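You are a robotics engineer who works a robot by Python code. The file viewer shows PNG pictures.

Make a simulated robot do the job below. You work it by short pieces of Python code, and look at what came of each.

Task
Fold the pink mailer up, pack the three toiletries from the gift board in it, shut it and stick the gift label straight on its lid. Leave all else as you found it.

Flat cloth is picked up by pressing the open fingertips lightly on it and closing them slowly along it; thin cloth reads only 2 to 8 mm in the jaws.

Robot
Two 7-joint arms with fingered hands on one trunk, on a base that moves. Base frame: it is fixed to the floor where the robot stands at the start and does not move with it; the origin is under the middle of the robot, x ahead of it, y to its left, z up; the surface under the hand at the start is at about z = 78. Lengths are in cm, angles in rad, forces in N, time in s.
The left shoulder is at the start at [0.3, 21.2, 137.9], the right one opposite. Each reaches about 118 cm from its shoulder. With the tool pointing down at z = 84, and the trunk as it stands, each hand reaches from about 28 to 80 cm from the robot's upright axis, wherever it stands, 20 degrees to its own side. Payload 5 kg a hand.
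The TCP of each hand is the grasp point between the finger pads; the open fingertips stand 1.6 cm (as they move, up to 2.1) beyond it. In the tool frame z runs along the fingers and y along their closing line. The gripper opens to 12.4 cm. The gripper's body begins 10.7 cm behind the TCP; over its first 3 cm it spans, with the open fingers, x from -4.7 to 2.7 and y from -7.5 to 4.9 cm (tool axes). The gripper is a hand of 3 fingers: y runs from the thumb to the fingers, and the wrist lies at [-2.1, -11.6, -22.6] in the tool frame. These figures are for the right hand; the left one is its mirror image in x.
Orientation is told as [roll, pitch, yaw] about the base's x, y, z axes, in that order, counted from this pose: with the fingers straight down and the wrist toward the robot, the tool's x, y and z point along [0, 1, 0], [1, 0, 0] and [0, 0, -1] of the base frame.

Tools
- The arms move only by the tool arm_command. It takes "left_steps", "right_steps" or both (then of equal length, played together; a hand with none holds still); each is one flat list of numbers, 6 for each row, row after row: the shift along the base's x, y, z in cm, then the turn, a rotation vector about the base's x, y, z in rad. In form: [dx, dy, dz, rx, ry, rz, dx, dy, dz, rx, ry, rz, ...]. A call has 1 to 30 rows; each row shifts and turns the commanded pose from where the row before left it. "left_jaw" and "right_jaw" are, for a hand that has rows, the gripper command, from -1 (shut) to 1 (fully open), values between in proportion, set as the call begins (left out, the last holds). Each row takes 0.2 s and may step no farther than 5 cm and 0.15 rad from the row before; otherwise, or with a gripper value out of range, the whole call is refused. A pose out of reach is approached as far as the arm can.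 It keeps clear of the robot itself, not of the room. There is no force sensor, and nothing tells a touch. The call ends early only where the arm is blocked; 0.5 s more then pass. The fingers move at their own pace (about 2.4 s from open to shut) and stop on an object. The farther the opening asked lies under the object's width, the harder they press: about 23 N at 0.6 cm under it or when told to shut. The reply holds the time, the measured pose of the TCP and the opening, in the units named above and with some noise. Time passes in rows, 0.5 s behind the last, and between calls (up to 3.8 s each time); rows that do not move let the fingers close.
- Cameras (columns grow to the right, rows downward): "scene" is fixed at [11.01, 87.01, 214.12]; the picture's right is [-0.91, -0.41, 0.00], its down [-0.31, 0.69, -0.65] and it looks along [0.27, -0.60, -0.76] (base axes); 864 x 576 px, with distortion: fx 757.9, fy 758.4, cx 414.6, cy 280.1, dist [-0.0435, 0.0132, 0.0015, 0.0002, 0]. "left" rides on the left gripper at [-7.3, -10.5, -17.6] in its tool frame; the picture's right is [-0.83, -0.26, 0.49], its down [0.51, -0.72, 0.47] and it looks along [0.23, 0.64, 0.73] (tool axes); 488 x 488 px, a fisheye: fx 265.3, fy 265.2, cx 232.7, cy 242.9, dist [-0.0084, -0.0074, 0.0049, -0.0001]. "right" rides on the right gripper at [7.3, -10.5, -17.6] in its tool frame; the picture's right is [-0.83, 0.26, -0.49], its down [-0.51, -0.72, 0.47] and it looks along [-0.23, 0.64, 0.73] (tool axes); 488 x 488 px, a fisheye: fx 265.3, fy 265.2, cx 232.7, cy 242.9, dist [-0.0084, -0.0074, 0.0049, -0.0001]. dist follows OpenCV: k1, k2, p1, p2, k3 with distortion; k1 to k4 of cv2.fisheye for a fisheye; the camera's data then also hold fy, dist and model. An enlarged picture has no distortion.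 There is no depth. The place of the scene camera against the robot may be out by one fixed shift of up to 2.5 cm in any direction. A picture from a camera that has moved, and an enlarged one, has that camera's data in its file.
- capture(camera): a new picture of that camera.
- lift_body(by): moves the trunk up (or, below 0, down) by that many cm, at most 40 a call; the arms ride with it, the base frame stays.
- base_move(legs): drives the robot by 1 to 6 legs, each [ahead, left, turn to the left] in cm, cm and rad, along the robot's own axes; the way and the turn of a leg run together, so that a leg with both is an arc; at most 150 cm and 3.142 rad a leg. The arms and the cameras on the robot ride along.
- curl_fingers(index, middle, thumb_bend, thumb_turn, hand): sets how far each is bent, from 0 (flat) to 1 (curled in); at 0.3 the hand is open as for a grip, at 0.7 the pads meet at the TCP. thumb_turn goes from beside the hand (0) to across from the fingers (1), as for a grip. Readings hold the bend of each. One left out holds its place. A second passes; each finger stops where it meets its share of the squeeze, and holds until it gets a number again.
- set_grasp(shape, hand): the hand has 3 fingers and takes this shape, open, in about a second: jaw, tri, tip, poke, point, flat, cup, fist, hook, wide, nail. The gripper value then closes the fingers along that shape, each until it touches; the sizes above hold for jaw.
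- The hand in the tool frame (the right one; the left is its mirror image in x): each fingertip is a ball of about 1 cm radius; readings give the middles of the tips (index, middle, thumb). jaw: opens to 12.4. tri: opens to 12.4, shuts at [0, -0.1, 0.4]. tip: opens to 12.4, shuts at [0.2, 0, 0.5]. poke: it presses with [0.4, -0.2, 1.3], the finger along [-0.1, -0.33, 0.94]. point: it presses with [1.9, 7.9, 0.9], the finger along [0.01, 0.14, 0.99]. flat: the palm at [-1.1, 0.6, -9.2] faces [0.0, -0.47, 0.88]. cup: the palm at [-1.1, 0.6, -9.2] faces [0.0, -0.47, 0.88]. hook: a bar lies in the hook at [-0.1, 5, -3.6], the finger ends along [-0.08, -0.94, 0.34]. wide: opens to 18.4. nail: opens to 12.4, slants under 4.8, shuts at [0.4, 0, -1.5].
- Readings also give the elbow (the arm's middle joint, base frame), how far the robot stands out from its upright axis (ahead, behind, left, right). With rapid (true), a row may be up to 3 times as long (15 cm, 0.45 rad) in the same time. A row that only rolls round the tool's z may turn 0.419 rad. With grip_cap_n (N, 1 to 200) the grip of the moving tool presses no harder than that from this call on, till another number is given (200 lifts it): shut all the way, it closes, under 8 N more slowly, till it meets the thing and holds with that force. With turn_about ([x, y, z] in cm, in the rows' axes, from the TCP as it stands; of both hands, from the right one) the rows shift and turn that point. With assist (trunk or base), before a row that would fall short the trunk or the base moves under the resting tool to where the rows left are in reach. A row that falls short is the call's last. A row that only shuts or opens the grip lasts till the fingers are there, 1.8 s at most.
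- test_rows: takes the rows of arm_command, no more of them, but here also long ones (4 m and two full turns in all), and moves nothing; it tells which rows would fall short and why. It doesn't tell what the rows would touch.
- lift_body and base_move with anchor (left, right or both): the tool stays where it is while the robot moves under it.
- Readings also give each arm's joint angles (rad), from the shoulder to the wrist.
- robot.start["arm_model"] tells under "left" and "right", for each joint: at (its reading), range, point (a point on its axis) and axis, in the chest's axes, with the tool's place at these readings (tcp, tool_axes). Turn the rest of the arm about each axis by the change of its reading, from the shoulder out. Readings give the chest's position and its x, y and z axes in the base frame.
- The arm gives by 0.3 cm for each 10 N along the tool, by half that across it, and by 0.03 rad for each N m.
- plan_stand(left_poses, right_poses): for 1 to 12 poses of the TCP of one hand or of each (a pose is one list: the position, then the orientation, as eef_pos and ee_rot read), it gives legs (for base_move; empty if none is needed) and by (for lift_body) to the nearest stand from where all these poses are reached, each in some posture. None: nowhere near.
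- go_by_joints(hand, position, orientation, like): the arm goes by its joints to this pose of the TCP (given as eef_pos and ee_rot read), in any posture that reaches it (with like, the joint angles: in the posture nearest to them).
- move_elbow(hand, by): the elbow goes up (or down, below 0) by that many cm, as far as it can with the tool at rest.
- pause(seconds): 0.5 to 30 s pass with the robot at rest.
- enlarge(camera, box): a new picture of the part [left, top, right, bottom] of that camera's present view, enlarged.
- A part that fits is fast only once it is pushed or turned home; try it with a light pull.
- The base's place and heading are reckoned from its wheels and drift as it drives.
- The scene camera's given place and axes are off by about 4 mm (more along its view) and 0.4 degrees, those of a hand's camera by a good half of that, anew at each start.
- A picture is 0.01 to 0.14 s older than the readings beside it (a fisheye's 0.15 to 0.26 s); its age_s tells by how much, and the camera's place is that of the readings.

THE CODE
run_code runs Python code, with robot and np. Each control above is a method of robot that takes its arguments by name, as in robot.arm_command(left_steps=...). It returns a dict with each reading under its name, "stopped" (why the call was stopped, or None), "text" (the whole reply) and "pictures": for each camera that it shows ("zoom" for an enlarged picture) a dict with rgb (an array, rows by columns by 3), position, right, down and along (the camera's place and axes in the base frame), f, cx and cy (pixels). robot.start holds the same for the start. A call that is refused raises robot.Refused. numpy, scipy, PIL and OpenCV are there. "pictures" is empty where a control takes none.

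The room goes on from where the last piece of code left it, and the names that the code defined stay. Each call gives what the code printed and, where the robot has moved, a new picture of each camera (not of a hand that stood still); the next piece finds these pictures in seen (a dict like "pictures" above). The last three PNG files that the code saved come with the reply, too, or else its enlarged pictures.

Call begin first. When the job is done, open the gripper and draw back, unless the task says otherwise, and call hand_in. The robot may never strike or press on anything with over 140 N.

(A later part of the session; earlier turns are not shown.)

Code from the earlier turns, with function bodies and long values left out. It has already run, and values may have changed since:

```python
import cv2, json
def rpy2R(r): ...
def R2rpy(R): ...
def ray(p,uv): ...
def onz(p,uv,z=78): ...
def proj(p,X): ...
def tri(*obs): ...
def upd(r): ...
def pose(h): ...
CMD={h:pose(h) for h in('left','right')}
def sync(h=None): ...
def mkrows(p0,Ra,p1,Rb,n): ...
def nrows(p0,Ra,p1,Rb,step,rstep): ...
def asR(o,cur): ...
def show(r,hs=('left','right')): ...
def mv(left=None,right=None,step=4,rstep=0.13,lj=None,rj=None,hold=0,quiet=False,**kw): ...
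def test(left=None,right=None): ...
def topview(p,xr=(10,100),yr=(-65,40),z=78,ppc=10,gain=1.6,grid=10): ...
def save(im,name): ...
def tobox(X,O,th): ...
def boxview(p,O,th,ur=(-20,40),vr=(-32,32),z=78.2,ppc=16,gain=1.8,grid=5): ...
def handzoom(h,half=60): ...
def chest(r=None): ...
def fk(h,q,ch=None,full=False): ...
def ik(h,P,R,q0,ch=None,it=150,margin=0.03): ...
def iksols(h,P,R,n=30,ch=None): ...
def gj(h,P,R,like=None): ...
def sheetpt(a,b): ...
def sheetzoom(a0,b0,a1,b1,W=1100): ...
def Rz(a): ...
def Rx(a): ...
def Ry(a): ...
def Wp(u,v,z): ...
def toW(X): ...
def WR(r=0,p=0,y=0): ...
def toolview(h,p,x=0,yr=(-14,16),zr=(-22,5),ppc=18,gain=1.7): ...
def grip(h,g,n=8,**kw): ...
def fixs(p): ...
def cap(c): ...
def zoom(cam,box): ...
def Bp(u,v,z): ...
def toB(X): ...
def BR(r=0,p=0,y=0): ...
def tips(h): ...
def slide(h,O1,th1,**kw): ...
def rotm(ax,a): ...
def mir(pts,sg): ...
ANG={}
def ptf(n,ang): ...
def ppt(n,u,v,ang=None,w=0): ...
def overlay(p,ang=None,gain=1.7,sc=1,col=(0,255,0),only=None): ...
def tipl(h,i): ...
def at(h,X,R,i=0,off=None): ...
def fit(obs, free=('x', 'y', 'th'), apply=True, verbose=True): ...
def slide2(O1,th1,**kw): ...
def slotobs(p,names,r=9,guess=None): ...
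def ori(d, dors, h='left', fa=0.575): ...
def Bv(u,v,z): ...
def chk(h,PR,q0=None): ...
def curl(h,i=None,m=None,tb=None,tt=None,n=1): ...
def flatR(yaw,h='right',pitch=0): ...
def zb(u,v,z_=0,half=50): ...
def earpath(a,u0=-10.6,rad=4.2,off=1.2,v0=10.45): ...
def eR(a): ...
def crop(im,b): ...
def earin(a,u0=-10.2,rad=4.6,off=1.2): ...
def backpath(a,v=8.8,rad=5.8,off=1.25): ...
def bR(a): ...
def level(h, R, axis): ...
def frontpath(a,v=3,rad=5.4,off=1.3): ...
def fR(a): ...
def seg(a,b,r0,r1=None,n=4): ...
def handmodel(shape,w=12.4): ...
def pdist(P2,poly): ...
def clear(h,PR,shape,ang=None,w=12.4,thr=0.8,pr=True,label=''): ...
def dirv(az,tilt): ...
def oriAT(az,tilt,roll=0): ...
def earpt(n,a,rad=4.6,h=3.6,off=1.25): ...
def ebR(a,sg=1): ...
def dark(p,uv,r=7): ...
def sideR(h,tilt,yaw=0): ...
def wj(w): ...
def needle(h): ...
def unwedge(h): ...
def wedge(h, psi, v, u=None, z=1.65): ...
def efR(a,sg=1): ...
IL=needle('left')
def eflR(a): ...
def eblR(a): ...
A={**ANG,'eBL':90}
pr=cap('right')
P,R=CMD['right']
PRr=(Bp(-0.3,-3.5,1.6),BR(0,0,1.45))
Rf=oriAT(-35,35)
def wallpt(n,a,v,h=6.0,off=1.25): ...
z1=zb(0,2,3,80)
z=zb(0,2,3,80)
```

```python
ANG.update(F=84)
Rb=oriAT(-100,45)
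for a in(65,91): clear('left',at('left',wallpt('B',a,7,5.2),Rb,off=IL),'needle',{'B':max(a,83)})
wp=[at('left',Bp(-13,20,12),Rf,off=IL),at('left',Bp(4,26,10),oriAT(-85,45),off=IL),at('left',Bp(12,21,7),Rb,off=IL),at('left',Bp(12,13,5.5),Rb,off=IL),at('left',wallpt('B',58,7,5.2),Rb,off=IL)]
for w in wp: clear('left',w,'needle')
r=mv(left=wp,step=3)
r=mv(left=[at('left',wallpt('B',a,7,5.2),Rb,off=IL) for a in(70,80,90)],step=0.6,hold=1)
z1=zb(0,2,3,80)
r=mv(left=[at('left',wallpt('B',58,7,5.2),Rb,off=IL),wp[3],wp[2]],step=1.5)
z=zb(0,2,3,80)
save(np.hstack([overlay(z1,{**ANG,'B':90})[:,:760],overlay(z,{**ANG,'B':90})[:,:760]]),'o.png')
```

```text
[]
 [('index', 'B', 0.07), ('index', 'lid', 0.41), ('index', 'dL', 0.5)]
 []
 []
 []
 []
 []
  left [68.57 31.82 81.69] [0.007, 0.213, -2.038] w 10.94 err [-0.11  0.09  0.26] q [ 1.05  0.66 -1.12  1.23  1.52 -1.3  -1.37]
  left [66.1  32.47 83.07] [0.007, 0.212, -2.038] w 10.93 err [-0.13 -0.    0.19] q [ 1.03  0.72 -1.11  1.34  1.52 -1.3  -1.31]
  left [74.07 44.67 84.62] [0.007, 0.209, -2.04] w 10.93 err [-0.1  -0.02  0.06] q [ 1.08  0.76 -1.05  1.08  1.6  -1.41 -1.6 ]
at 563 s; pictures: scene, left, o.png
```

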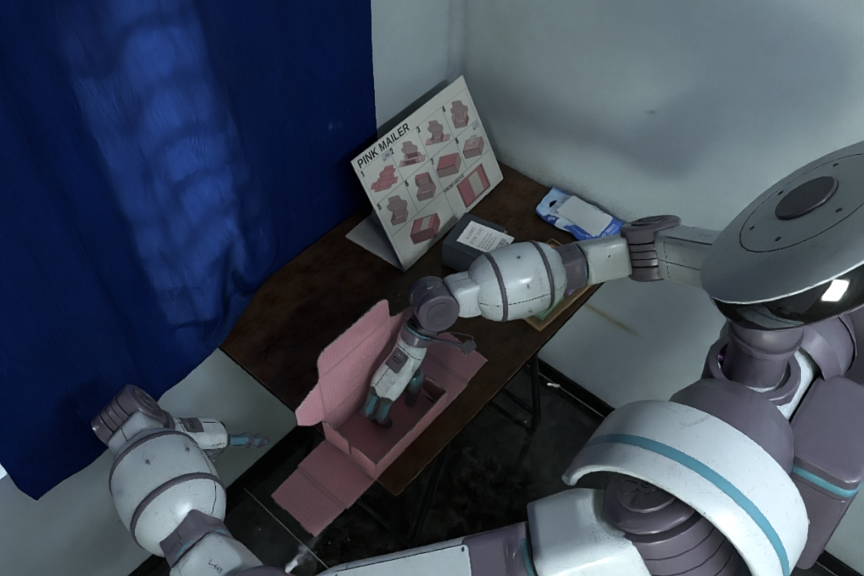

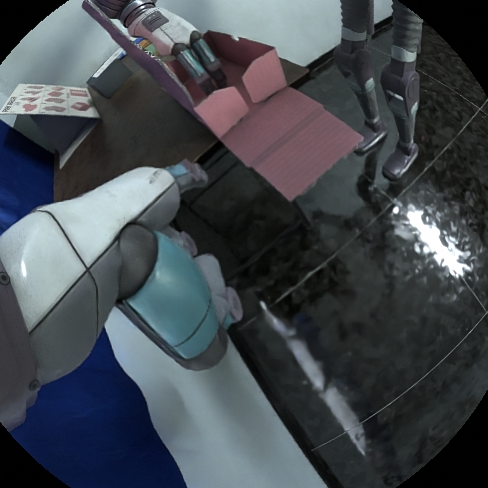

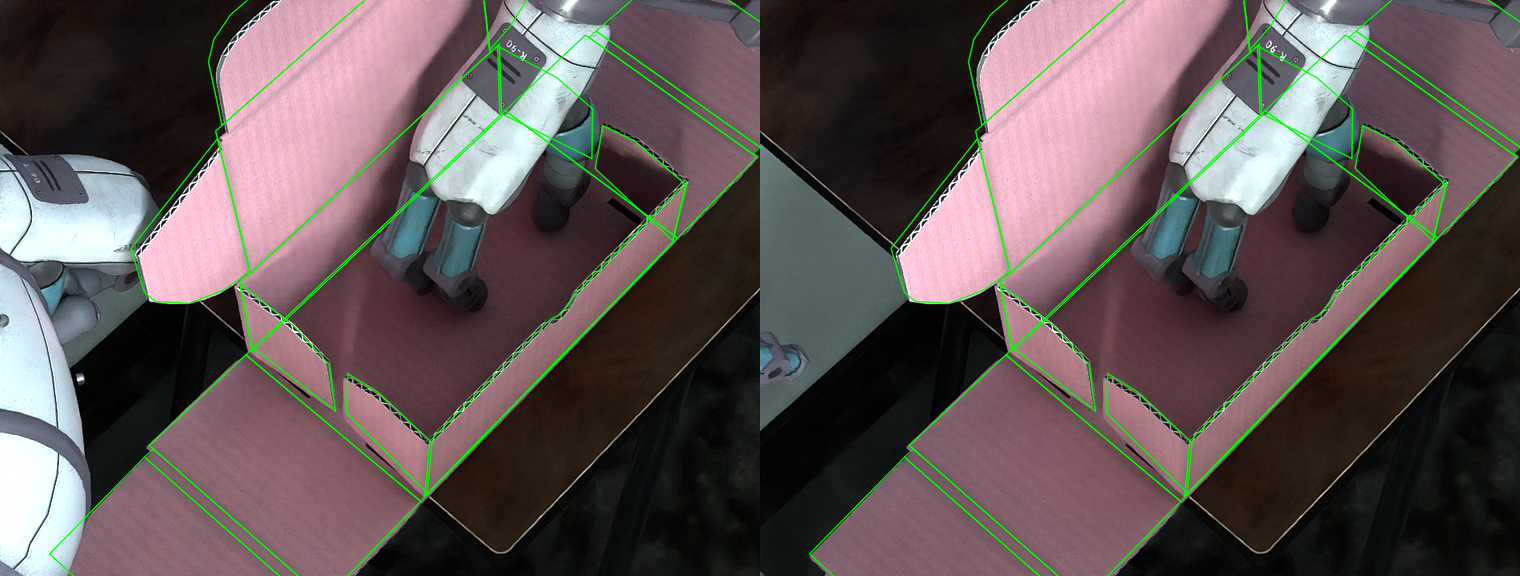

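```python
ANG.update(B=89.5,lid=-2)
def owpt(S_,a,rad=5.6,u=0,off=1.25):
    sg=1 if S_=='L' else -1
    return ppt('o'+S_,u,sg*(10.85+rad),{**ANG,'o'+S_:a},-off)
def owR(a,sg=-1): return oriAT(sg*np.interp(a,[0,90],[45,65]),np.interp(a,[0,30,60,90],[-12,-5,10,30]))
for a in(-10,0,30,60,90): PR=at('left',owpt('L',a),owR(a),off=IL); clear('left',PR,'needle',{'oL':max(a,0)},label=a); chk('left',PR)
wp=[at('left',Bp(4,32,8),oriAT(-70,20),off=IL),at('left',Bp(-3,31,-4),owR(0),off=IL),at('left',Bp(0,17,-2.5),owR(0),off=IL)]
for w in wp: clear('left',w,'needle')
r=mv(left=wp,step=3)
r=mv(left=[at('left',owpt('L',a),owR(a),off=IL) for a in(0,15,30,45,60,72,80)],step=0.9)
z=zb(0,6,5,80); pr=cap('right'); A={**ANG,'oL':80}
save(np.hstack([overlay(z,A),overlay(pr,A,sc=576/488)]),'o.png')
```

```text
-10 []
left e 0.0 q [ 0.03  0.6  -0.29  1.28  2.53 -0.78 -2.16] mg 0.33 elbow [-56.1   40.25  19.25] wrist [-18.89  40.27  -4.79]
0 [('index', 'oL', -0.12), ('index', 'rL', 0.28), ('index', 'iL', 0.37)]
left e 0.0 q [ 0.02  0.61 -0.29  1.3   2.54 -0.76 -2.15] mg 0.32 elbow [-56.41  40.93  19.7 ] wrist [-18.89  40.57  -3.84]
30 [('index', 'oL', -0.2), ('index', 'rL', 0.65)]
left e 0.0 q [ 0.08  0.79 -0.42  1.42  2.48 -0.69 -1.97] mg 0.38 elbow [-54.28  47.19  24.71] wrist [-16.02  42.55   2.86]
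60 [('index', 'oL', -0.24)]
left e 0.0 q [ 0.24  1.02 -0.65  1.62  2.18 -0.57 -1.53] mg 0.68 elbow [-49.83  53.86  33.06] wrist [-12.19  41.53  13.22]
90 [('index', 'eBL', 0.37), ('index', 'oL', -0.27)]
left e 0.0 q [ 0.59  1.12 -0.94  1.78  1.59 -0.72 -0.86] mg 0.73 elbow [-43.38  56.02  39.14] wrist [-6.96 35.79 24.05]
 []
 []
 []
  left [52.9  40.42 65.03] [0.006, -0.785, -1.082] w 10.93 err [-0.12 -0.02  0.02] q [ 0.01  0.5  -0.13  1.26  2.33 -0.86 -2.06]
  left [52.89 41.81 78.61] [0.002, -0.171, -1.392] w 10.78 err [-0.1   0.13  0.11] q [ 0.35  1.06 -0.68  1.74  1.69 -0.7  -1.04]
at 572 s; pictures: scene, left, o.png
```

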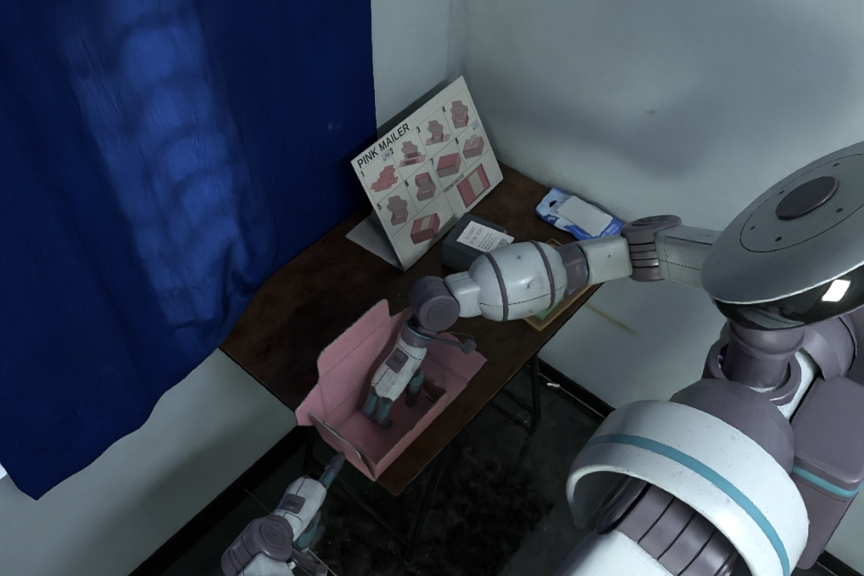

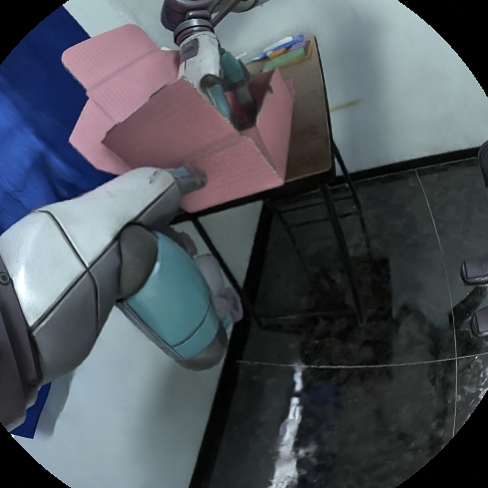

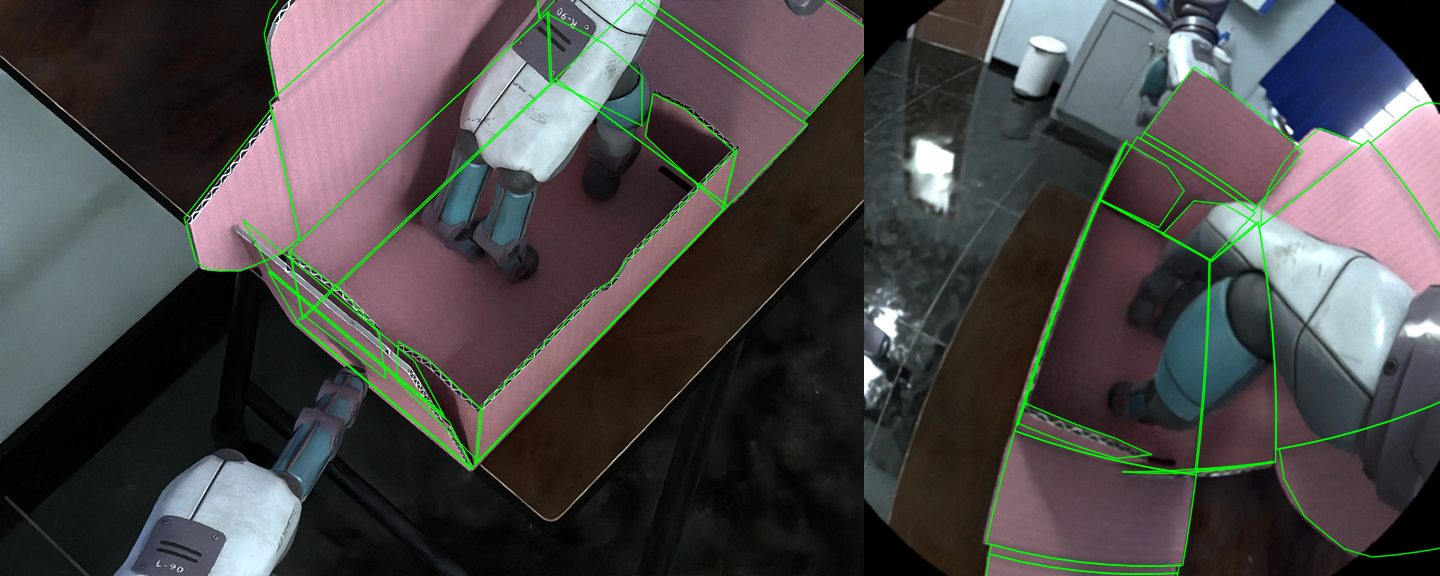

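```python
def flappt(S_,a,phi,rad=5.4,u=0,off=1.25):
    sg=1 if S_=='L' else -1
    return ppt('i'+S_,u,sg*(18.85+rad),{**ANG,'o'+S_:a,'r'+S_:phi/2,'i'+S_:phi/2},-off)
def fA(S_,a,phi): return {**ANG,'o'+S_:a,'r'+S_:phi/2,'i'+S_:phi/2}
def flR(phi,sg=-1): return oriAT(sg*65,np.interp(phi,[0,45,90,130],[30,40,55,68]))
for ph in(0,30,60,90,115): clear('left',at('left',flappt('L',90,ph),flR(ph),off=IL),'needle',fA('L',90,ph),label=ph)
r=mv(left=[at('left',owpt('L',89),owR(90),off=IL)],step=0.5,hold=1)
r=mv(left=[at('left',owpt('L',50),owR(80),off=IL),at('left',flappt('L',52,0),flR(0),off=IL)],step=1.5)
z1=zb(0,6,5,80)
r=mv(left=[at('left',flappt('L',a,ph),flR(ph),off=IL) for a,ph in((65,0),(78,3),(88,10),(90,25),(90,45),(90,60))],step=0.9)
z=zb(0,6,5,80); pr=cap('right'); A=fA('L',90,60)
save(np.hstack([overlay(z,A),overlay(pr,A,sc=576/488)]),'o.png'); save(overlay(z1,fA('L',60,0)),'o1.png')
```

```text
0 [('index', 'iL', -0.27)]
30 [('index', 'iL', -0.26)]
60 [('index', 'iL', -0.2)]
90 [('index', 'iL', -0.11)]
115 [('index', 'iL', -0.0)]
  left [52.99 41.38 80.17] [0.006, -0.056, -1.427] w 10.67 err [-0.12  0.02  0.06] q [ 0.44  1.06 -0.74  1.78  1.53 -0.8  -0.87]
  left [55.29 48.86 84.31] [0.004, -0.051, -1.428] w 10.93 err [-0.11 -0.05 -0.01] q [ 0.42  1.18 -0.66  1.75  1.72 -0.85 -1.02]
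  left [51.37 36.49 89.4 ] [0.005, 0.204, -1.428] w 10.54 err [-0.    0.08  0.02] q [ 0.69  1.01 -0.83  1.98  1.22 -1.17 -0.4 ]
at 580 s; pictures: scene, left, o.png, o1.png
```

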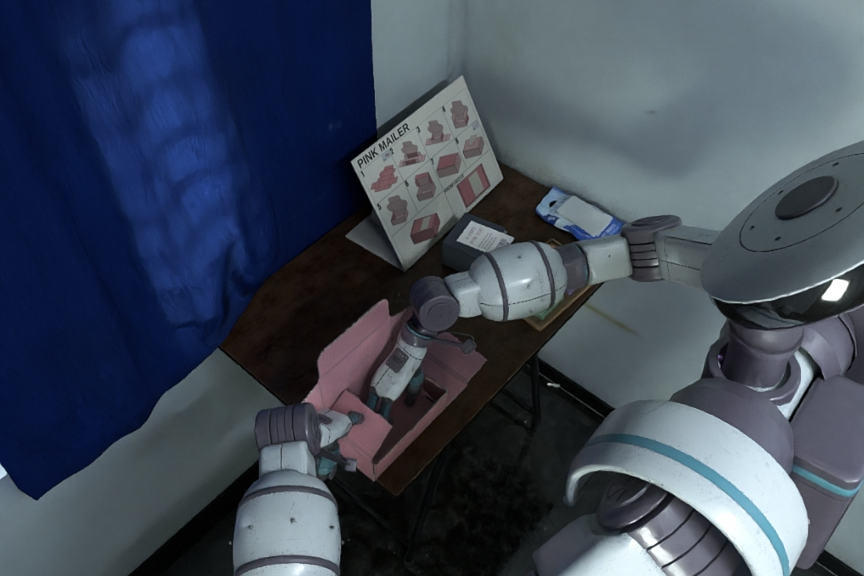

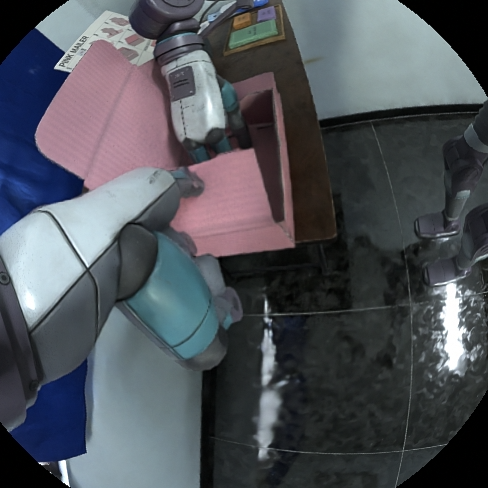

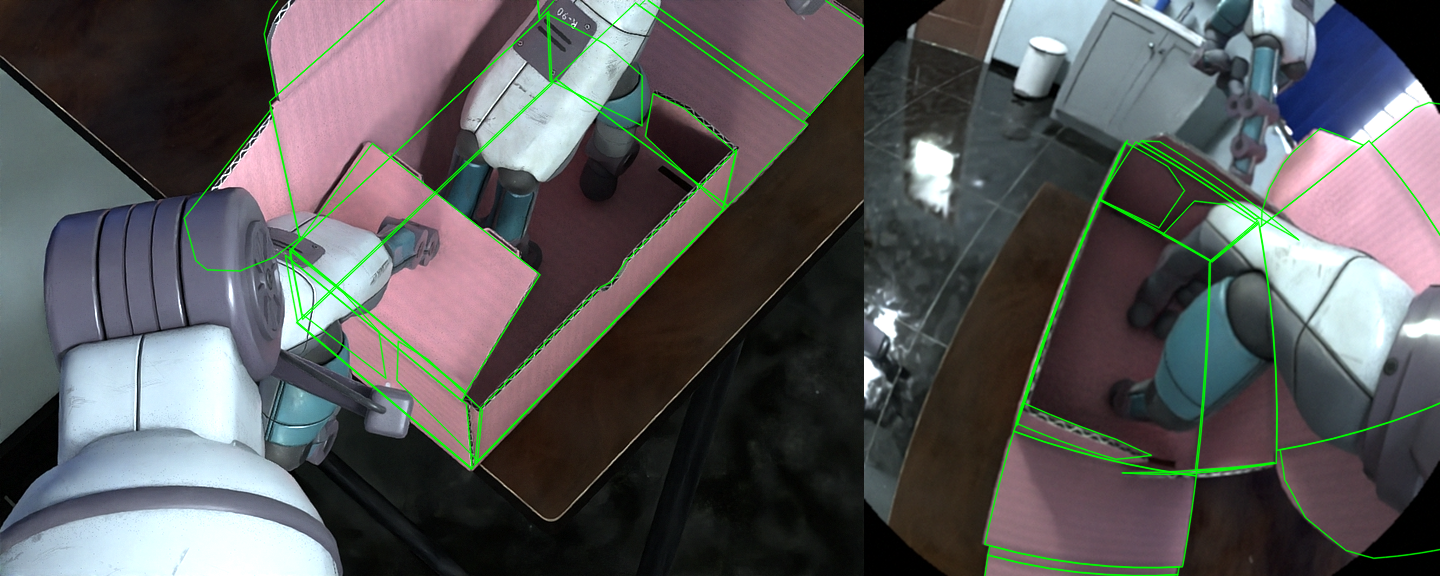

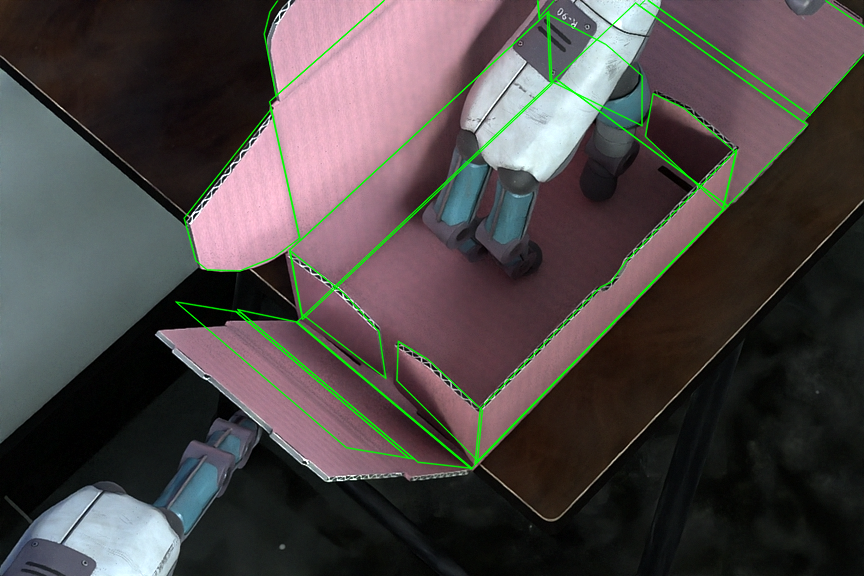

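```python
r=mv(left=[at('left',flappt('L',90,ph),flR(ph),off=IL) for ph in(75,90,100)],step=0.8)
z1=zb(0,6,5,80); p1=cap('right')
r=mv(left=[at('left',flappt('L',90,ph,5.2),flR(ph),off=IL) for ph in(110,122)],step=0.7)
z=zb(0,6,5,80); pr=cap('right'); A=fA('L',90,122); A1=fA('L',90,100)
save(np.vstack([np.hstack([overlay(z1,A1),overlay(p1,A1,sc=576/488)]),np.hstack([overlay(z,A),overlay(pr,A,sc=576/488)])]),'o.png')
```

```text
left [50.96 34.75 88.79] [0.004, 0.43, -1.43] w 10.84 err [0.04 0.15 0.23] q [ 0.8   0.88 -0.94  1.94  1.09 -1.43 -0.29]
  left [50.98 34.38 88.13] [-0.005, 0.552, -1.444] w 10.76 err [-0.11 -0.21  0.19] q [ 0.85  0.82 -0.99  1.9   1.05 -1.55 -0.27]
at 582 s; pictures: scene, left, o.png
```

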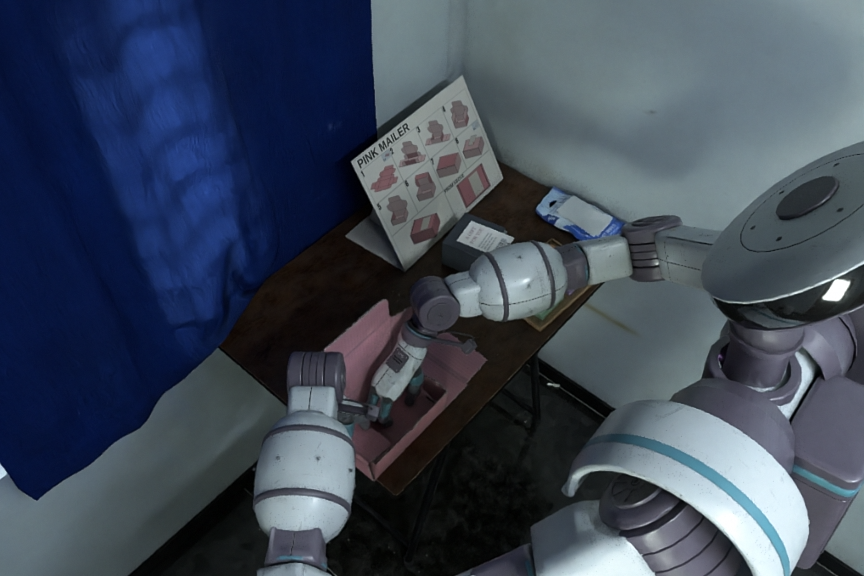

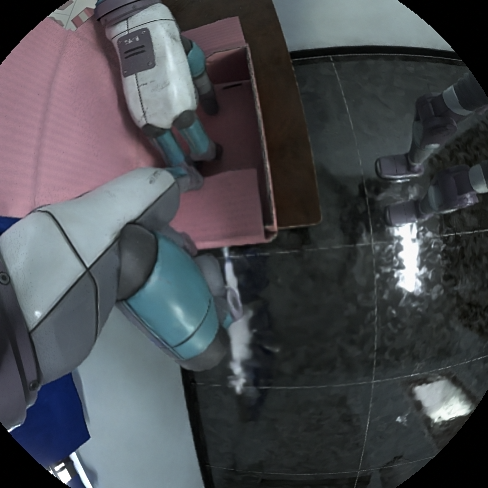

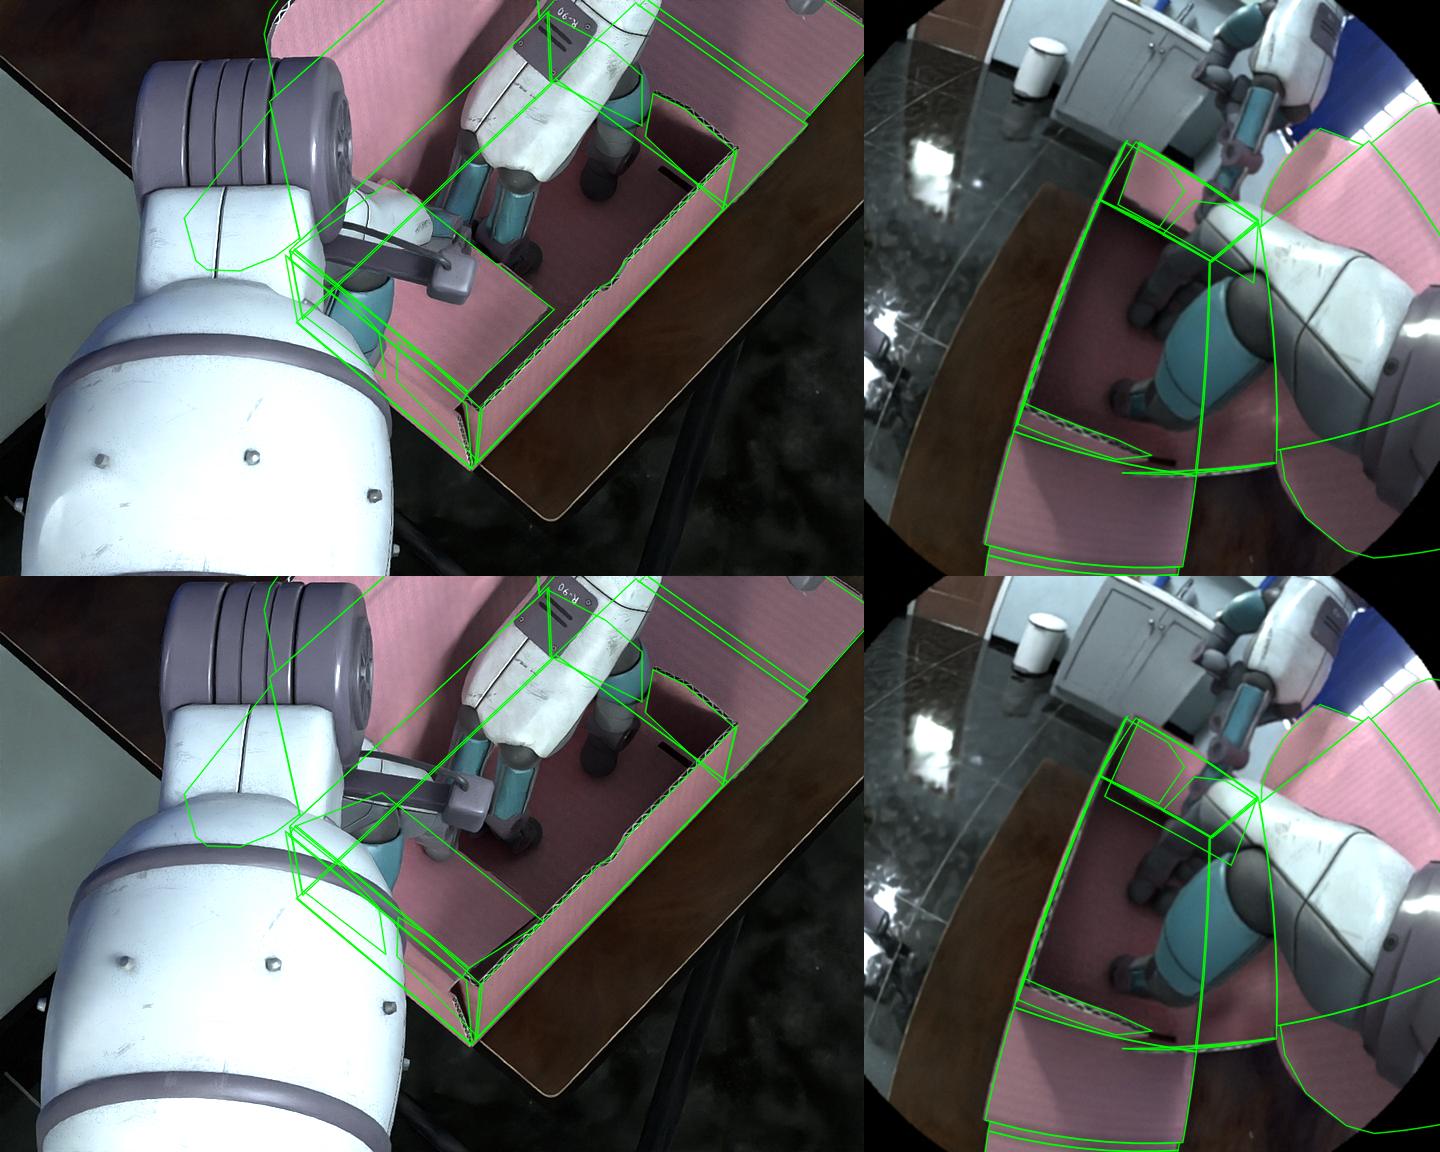

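```python
r=mv(left=[at('left',flappt('L',90,ph,5.2),flR(ph),off=IL) for ph in(105,85)]+[at('left',Bp(0,7.5,15),flR(85),off=IL)],step=1)
r=mv(left=[(Bp(-1,17,20),BR(0,0,-1.5))],step=3)
r=upd(robot.set_grasp(shape='jaw',hand='left')); r=upd(robot.pause(seconds=1.5)); print(r['left_fingertips'])
z=zb(0,6,5,80); pr=cap('right'); pl=cap('left'); A=fA('L',58,88)
save(np.hstack([overlay(pl,A,sc=1.4,gain=1.3),overlay(pr,A,sc=1.4)]),'o.png')
```

```text
left [51.53 37.34 94.47] [0.004, 0.361, -1.434] w 10.92 err [-0.15  0.02  0.13] q [ 0.81  0.98 -0.85  2.01  1.21 -1.41 -0.32]
  left [53.67 34.51 98.31] [0.003, -0.006, -1.796] w 10.93 err [0.02 0.06 0.31] q [ 0.77  0.99 -0.72  1.9   1.62 -1.28 -0.89]
[[-0.87, 7.19, 0.36], [1.53, 7.22, 0.49], [-0.04, -7.2, 0.15]]
at 588 s; pictures: scene, left, o.png
```

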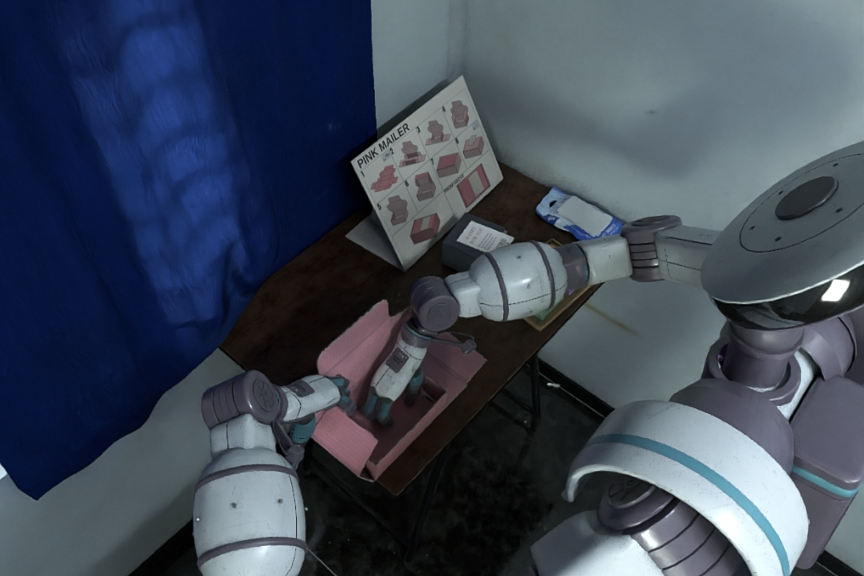

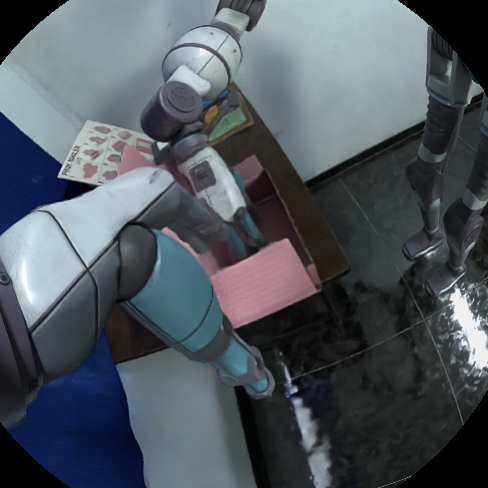

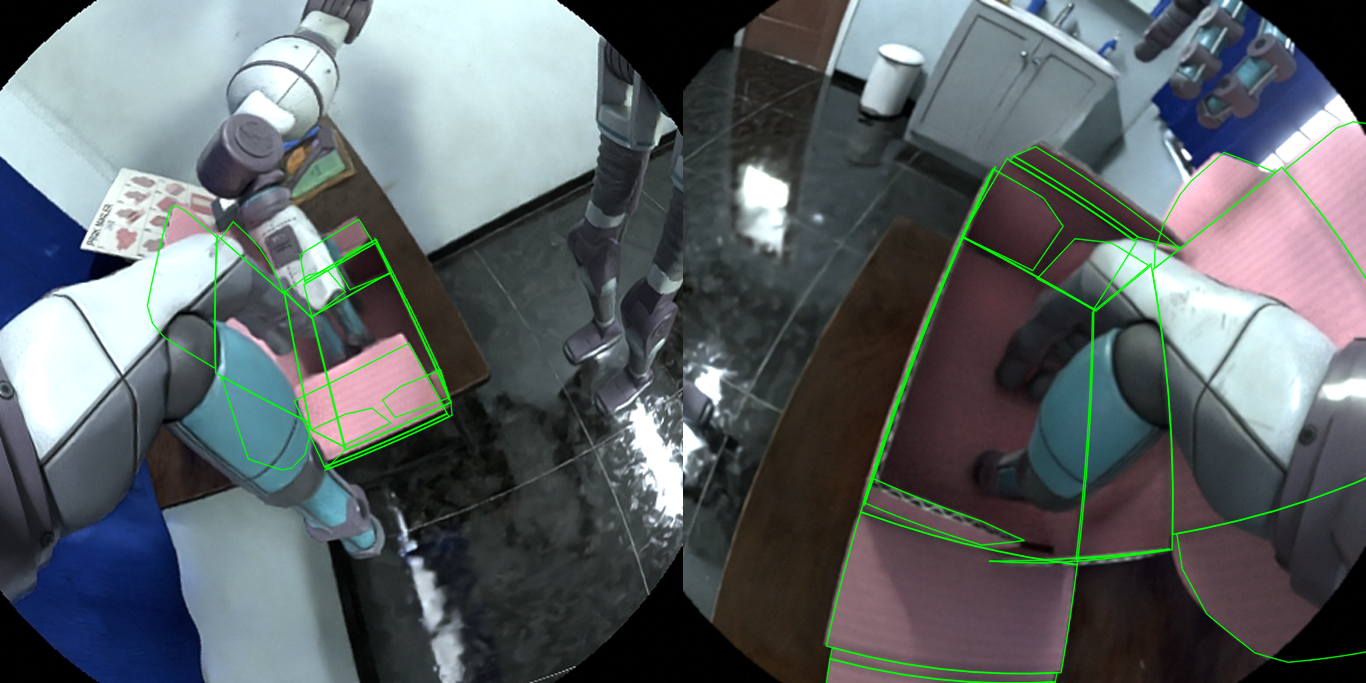

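```python
def pinchpose(S_,a,phi,rT,rF,u=0.0,off=1.15,yaw=0.0):
    sg=1 if S_=='L' else -1
    A=fA(S_,a,phi)
    T=ppt('o'+S_,u,sg*(10.85+rT),A,-off); F=ppt('i'+S_,u,sg*(18.85+rF),A,-off)
    y=(F-T);d=np.linalg.norm(y);y/=d
    x=Bv(sg,0,0); z=np.cross(x,y)
    R=np.stack([x,y,z],1)
    return ((T+F)/2-0.45*z-0.15*x*0+Bv(-0.2,0,0),R),d-2.0,A
path=[(60,76,6.2,5.2),(72,80,6.2,5.2),(84,86,6.2,5.2),(89,100,6.2,5.1),(90,115,6.0,5.0),(90,130,5.4,5.0),(90,143,4.8,5.0),(90,155,4.2,5.0),(90,165,3.7,5.0),(90,173,3.3,5.0),(90,180,3.0,5.0)]
for p in path:
    PR,w,A=pinchpose('L',*p); print(p,toB(PR[0]),round(w,2),'pitch',round(np.degrees(np.arcsin(PR[1][2,1]))),'z',PR[1][:,2]); clear('left',PR,'jaw',A,w=w,thr=0.4); chk('left',PR)
```

```text
(60, 76, 6.2, 5.2) [-0.2  13.62  8.45] 5.5 pitch 63 z [-0.26 -0.85 -0.46]
 [('index', 'iL', -0.21), ('middle', 'iL', -0.2), ('thumb', 'oL', 0.16)]
left e 0.0 q [ 0.46  0.63 -0.49  1.18  2.5  -1.51 -1.86] mg 0.36 elbow [-39.82  41.41  23.14] wrist [ 1.94 38.96  8.56]
(72, 80, 6.2, 5.2) [-0.2  11.68  8.72] 5.46 pitch 48 z [-0.21 -0.71 -0.67]
 [('index', 'iL', -0.21), ('middle', 'iL', -0.2), ('thumb', 'oL', 0.16)]
left e 0.0 q [ 0.47  0.72 -0.55  1.38  2.31 -1.3  -1.73] mg 0.55 elbow [-40.36  44.58  25.5 ] wrist [ 1.94 36.13 15.38]
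(84, 86, 6.2, 5.2) [-0.2   9.71  8.46] 5.4 pitch 31 z [-0.15 -0.49 -0.86]
 [('index', 'iL', -0.21), ('middle', 'iL', -0.2), ('thumb', 'oL', 0.17)]
left e 0.0 q [ 0.53  0.78 -0.64  1.56  2.04 -1.15 -1.49] mg 0.82 elbow [-39.16  46.59  27.97] wrist [ 1.94 31.26 21.79]
(89, 100, 6.2, 5.1) [-0.2   8.81  7.7 ] 5.11 pitch 16 z [-0.08 -0.26 -0.96]
 [('index', 'iL', -0.21), ('middle', 'iL', -0.19), ('thumb', 'oL', 0.17)]
left e 0.0 q [ 0.62  0.8  -0.74  1.67  1.75 -1.12 -1.23] mg 0.84 elbow [-36.95  47.04  29.67] wrist [ 1.94 26.09 26.24]
(90, 115, 6.0, 5.0) [-0.2   8.68  6.88] 4.75 pitch 5 z [-0.03 -0.09 -1.  ]
 [('index', 'iL', -0.2), ('middle', 'iL', -0.18), ('thumb', 'oL', 0.17)]
left e 0.0 q [ 0.68  0.79 -0.82  1.72  1.54 -1.15 -1.06] mg 0.8 elbow [-35.04  46.61  30.44] wrist [ 1.94 22.31 28.25]
(90, 130, 5.4, 5.0) [-0.2   8.84  5.92] 4.31 pitch -1 z [ 0.    0.02 -1.  ]
 [('index', 'iL', -0.19), ('middle', 'iL', -0.17), ('thumb', 'oL', 0.16)]
left e 0.0 q [ 0.72  0.78 -0.87  1.73  1.43 -1.19 -0.98] mg 0.78 elbow [-33.84  46.07  30.69] wrist [ 1.94 20.03 28.65]
(90, 143, 4.8, 5.0) [-0.2   9.11  5.1 ] 3.72 pitch -5 z [ 0.03  0.09 -1.  ]
 [('index', 'iL', -0.17), ('middle', 'iL', -0.15), ('thumb', 'oL', 0.16)]
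left e 0.0 q [ 0.74  0.76 -0.91  1.73  1.36 -1.22 -0.92] mg 0.78 elbow [-33.02  45.61  30.82] wrist [ 1.94 18.49 28.64]
(90, 155, 4.2, 5.0) [-0.2   9.46  4.39] 3.0 pitch -9 z [ 0.04  0.14 -0.99]
 [('index', 'iL', -0.15), ('middle', 'iL', -0.13), ('thumb', 'oL', 0.15)]
left e 0.0 q [ 0.75  0.76 -0.93  1.73  1.3  -1.24 -0.89] mg 0.77 elbow [-32.48  45.29  30.88] wrist [ 1.94 17.5  28.42]
(90, 165, 3.7, 5.0) [-0.2   9.82  3.86] 2.27 pitch -11 z [ 0.05  0.18 -0.98]
 [('index', 'iL', -0.12), ('middle', 'iL', -0.1), ('thumb', 'oL', 0.15)]
left e 0.0 q [ 0.76  0.75 -0.95  1.73  1.27 -1.25 -0.88] mg 0.76 elbow [-32.19  45.1   30.92] wrist [ 1.94 16.99 28.17]
(90, 173, 3.3, 5.0) [-0.2  10.13  3.49] 1.62 pitch -12 z [ 0.06  0.19 -0.98]
 [('index', 'iL', -0.1), ('middle', 'iL', -0.08), ('thumb', 'oL', 0.14)]
left e 0.0 q [ 0.76  0.75 -0.96  1.73  1.26 -1.25 -0.87] mg 0.75 elbow [-32.14  45.07  30.92] wrist [ 1.94 16.91 27.91]
(90, 180, 3.0, 5.0) [-0.2  10.43  3.23] 1.02 pitch -12 z [ 0.06  0.21 -0.98]
 [('index', 'eFL', -0.13), ('index', 'iL', -0.07), ('middle', 'eBL', -0.0), ('middle', 'iL', -0.06), ('thumb', 'oL', 0.14)]
left e 0.0 q [ 0.77  0.75 -0.96  1.72  1.25 -1.26 -0.87] mg 0.75 elbow [-32.1   45.06  30.94] wrist [ 1.94 16.88 27.74]
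at 588 s; pictures: none, as the robot has not moved
```

```python
def jw(w): return float(np.clip(w/6.2-1,-1,1))
PR,w,A=pinchpose('L',*path[0],u=-0.5)
zt=PR[1][:,2]
r=mv(left=[(PR[0]-9*zt+[0,0,3],PR[1])],lj=jw(8.5),step=3,hold=4)
r=mv(left=[(PR[0]-3*zt,PR[1]),PR],step=1.5)
r=grip('left',jw(5.9),4); print(r['left_gripper_width'])
p0=cap('left')
for p in path[1:7]:
    PR,w,A=pinchpose('L',*p,u=-0.5)
    r=mv(left=PR,lj=jw(w) if p[1]>=100 else None,step=0.7,rstep=0.06,hold=1,quiet=True); print(p,round(w,2),r['left_gripper_width'],pose('left')[0]-CMD['left'][0])
z=zb(0,6,5,80); pr=cap('right'); pl=cap('left')
save(np.vstack([np.hstack([overlay(pl,A,sc=1.4,gain=1.3),overlay(pr,A,sc=1.4)])]),'o.png')
```

```text
left [55.27 38.76 93.73] [0.013, -1.094, -1.873] w 8.32 err [-0.01 -0.01  0.14] q [ 0.43  0.75 -0.38  1.26  2.56 -1.56 -1.76]
  left [52.85 31.12 86.73] [0.013, -1.094, -1.873] w 8.32 err [-0.11 -0.01  0.28] q [ 0.43  0.62 -0.44  1.21  2.47 -1.51 -1.85]
5.94
(72, 80, 6.2, 5.2) 5.46 5.94 [-0.16  0.13 -0.01]
(84, 86, 6.2, 5.2) 5.4 5.94 [0.14 0.15 0.01]
(89, 100, 6.2, 5.1) 5.11 4.46 [-0.07  0.18  0.56]
(90, 115, 6.0, 5.0) 4.75 4.64 [0.08 0.02 0.2 ]
(90, 130, 5.4, 5.0) 4.31 3.78 [-0.04  0.27  0.32]
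(90, 143, 4.8, 5.0) 3.72 3.51 [-0.03  0.15  0.45]
at 602 s; pictures: scene, left, o.png
```

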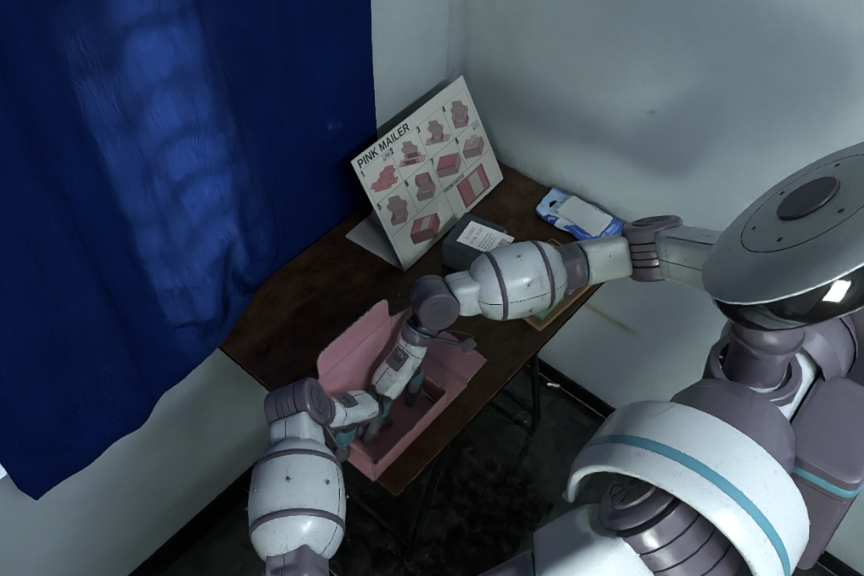

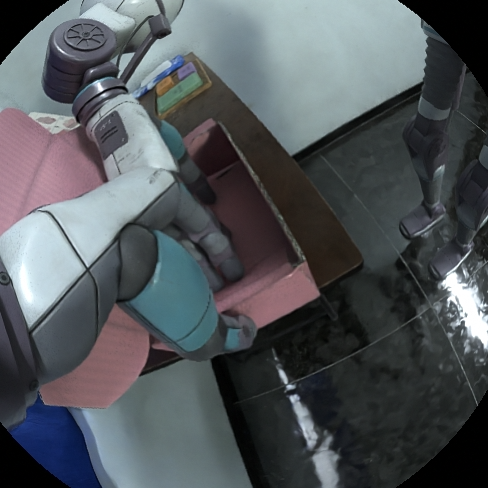

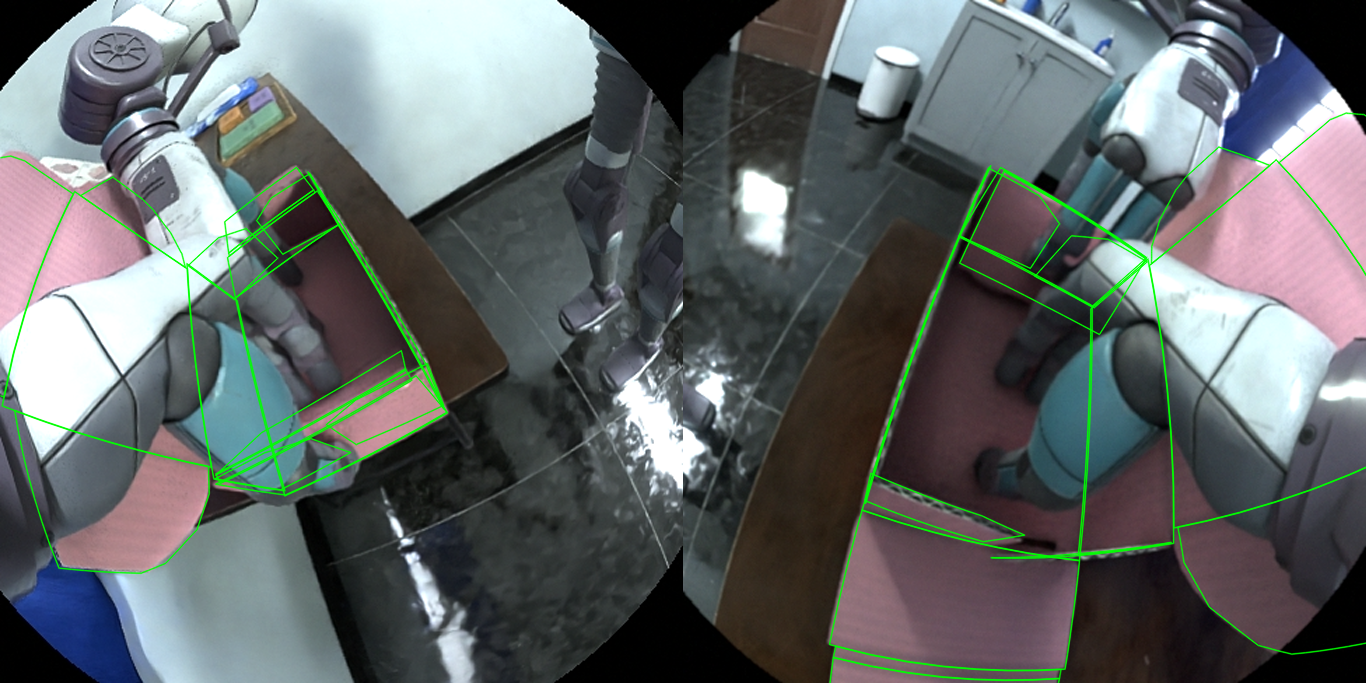

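```python
for p in path[7:]:
    PR,w,A=pinchpose('L',*p,u=-0.5)
    r=mv(left=PR,lj=jw(w),step=0.5,rstep=0.06,hold=2,quiet=True); print(p,round(w,2),r['left_gripper_width'],pose('left')[0]-CMD['left'][0],[toB(t) for t in tips('left')])
pr=cap('right'); pl=cap('left')
zr=zoom('right',[170,90,370,290])
save(np.vstack([np.hstack([overlay(pl,A,sc=1.4,gain=1.3),np.clip(cv2.resize(zr['rgb'],(683,683))*2.2,0,255).astype(np.uint8)])]),'o.png')
```

```text
(90, 155, 4.2, 5.0) 3.0 2.75 [-0.22  0.11  0.23] [array([-1.74,  7.42,  3.89]), array([0.6 , 7.47, 3.96]), array([-0.86, 11.9 ,  4.65])]
(90, 165, 3.7, 5.0) 2.27 2.23 [-0.23  0.07  0.62] [array([-1.8 ,  8.13,  3.69]), array([0.54, 8.06, 3.71]), array([-0.92, 11.92,  4.63])]
(90, 173, 3.3, 5.0) 1.62 2.31 [-0.22 -0.2   0.65] [array([-1.79,  8.31,  3.57]), array([0.64, 8.24, 3.6 ]), array([-0.87, 11.94,  4.28])]
(90, 180, 3.0, 5.0) 1.02 2.27 [-0.3  -0.39  0.97] [array([-1.69,  8.47,  3.57]), array([0.62, 8.34, 3.64]), array([-0.85, 11.86,  4.36])]
at 607 s; pictures: scene, left, o.png
```

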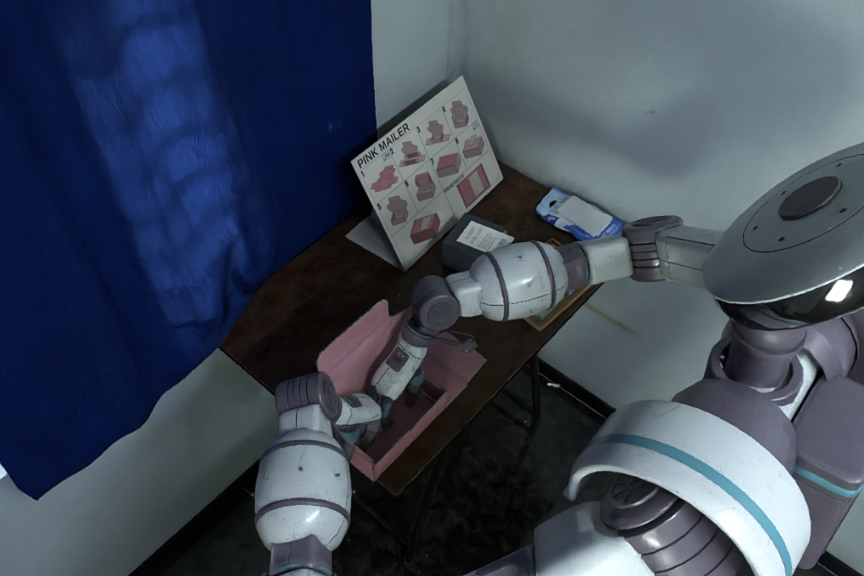

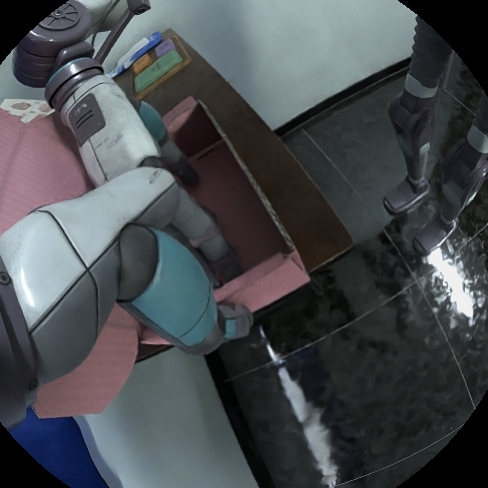

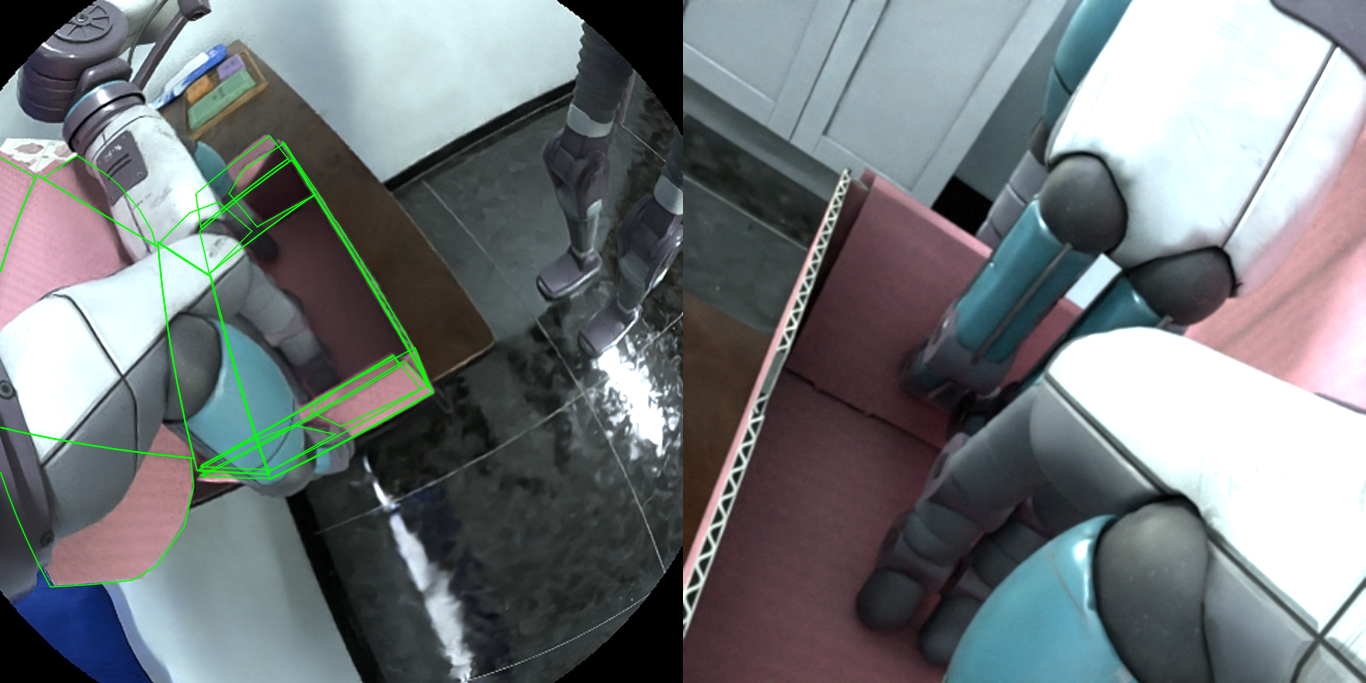

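```python
for dz in (0.5,0.4,0.3):
    r=mv(left=(CMD['left'][0]+[0,0,dz],None),hold=2,quiet=True); print(r['left_gripper_width'],pose('left')[0]-CMD['left'][0],[toB(t) for t in tips('left')])
zr=zoom('right',[170,90,370,290]); z=zb(0,6,5,60)
save(np.vstack([np.hstack([overlay(z,A),np.clip(cv2.resize(zr['rgb'],(576,576))*2.2,0,255).astype(np.uint8)])]),'o.png')
```

```text
2.13 [-0.29 -0.21  0.55] [array([-1.73,  8.65,  3.65]), array([0.58, 8.52, 3.71]), array([-0.87, 11.93,  4.41])]
1.5 [0.04 0.06 0.11] [array([-1.56,  9.32,  3.72]), array([0.83, 9.29, 3.63]), array([-0.8 , 11.79,  4.26])]
1.14 [ 0.01 -0.02  0.27] [array([-1.43,  9.24,  4.02]), array([0.77, 9.14, 4.06]), array([-0.73, 11.88,  4.77])]
at 609 s; pictures: scene, left, o.png
```

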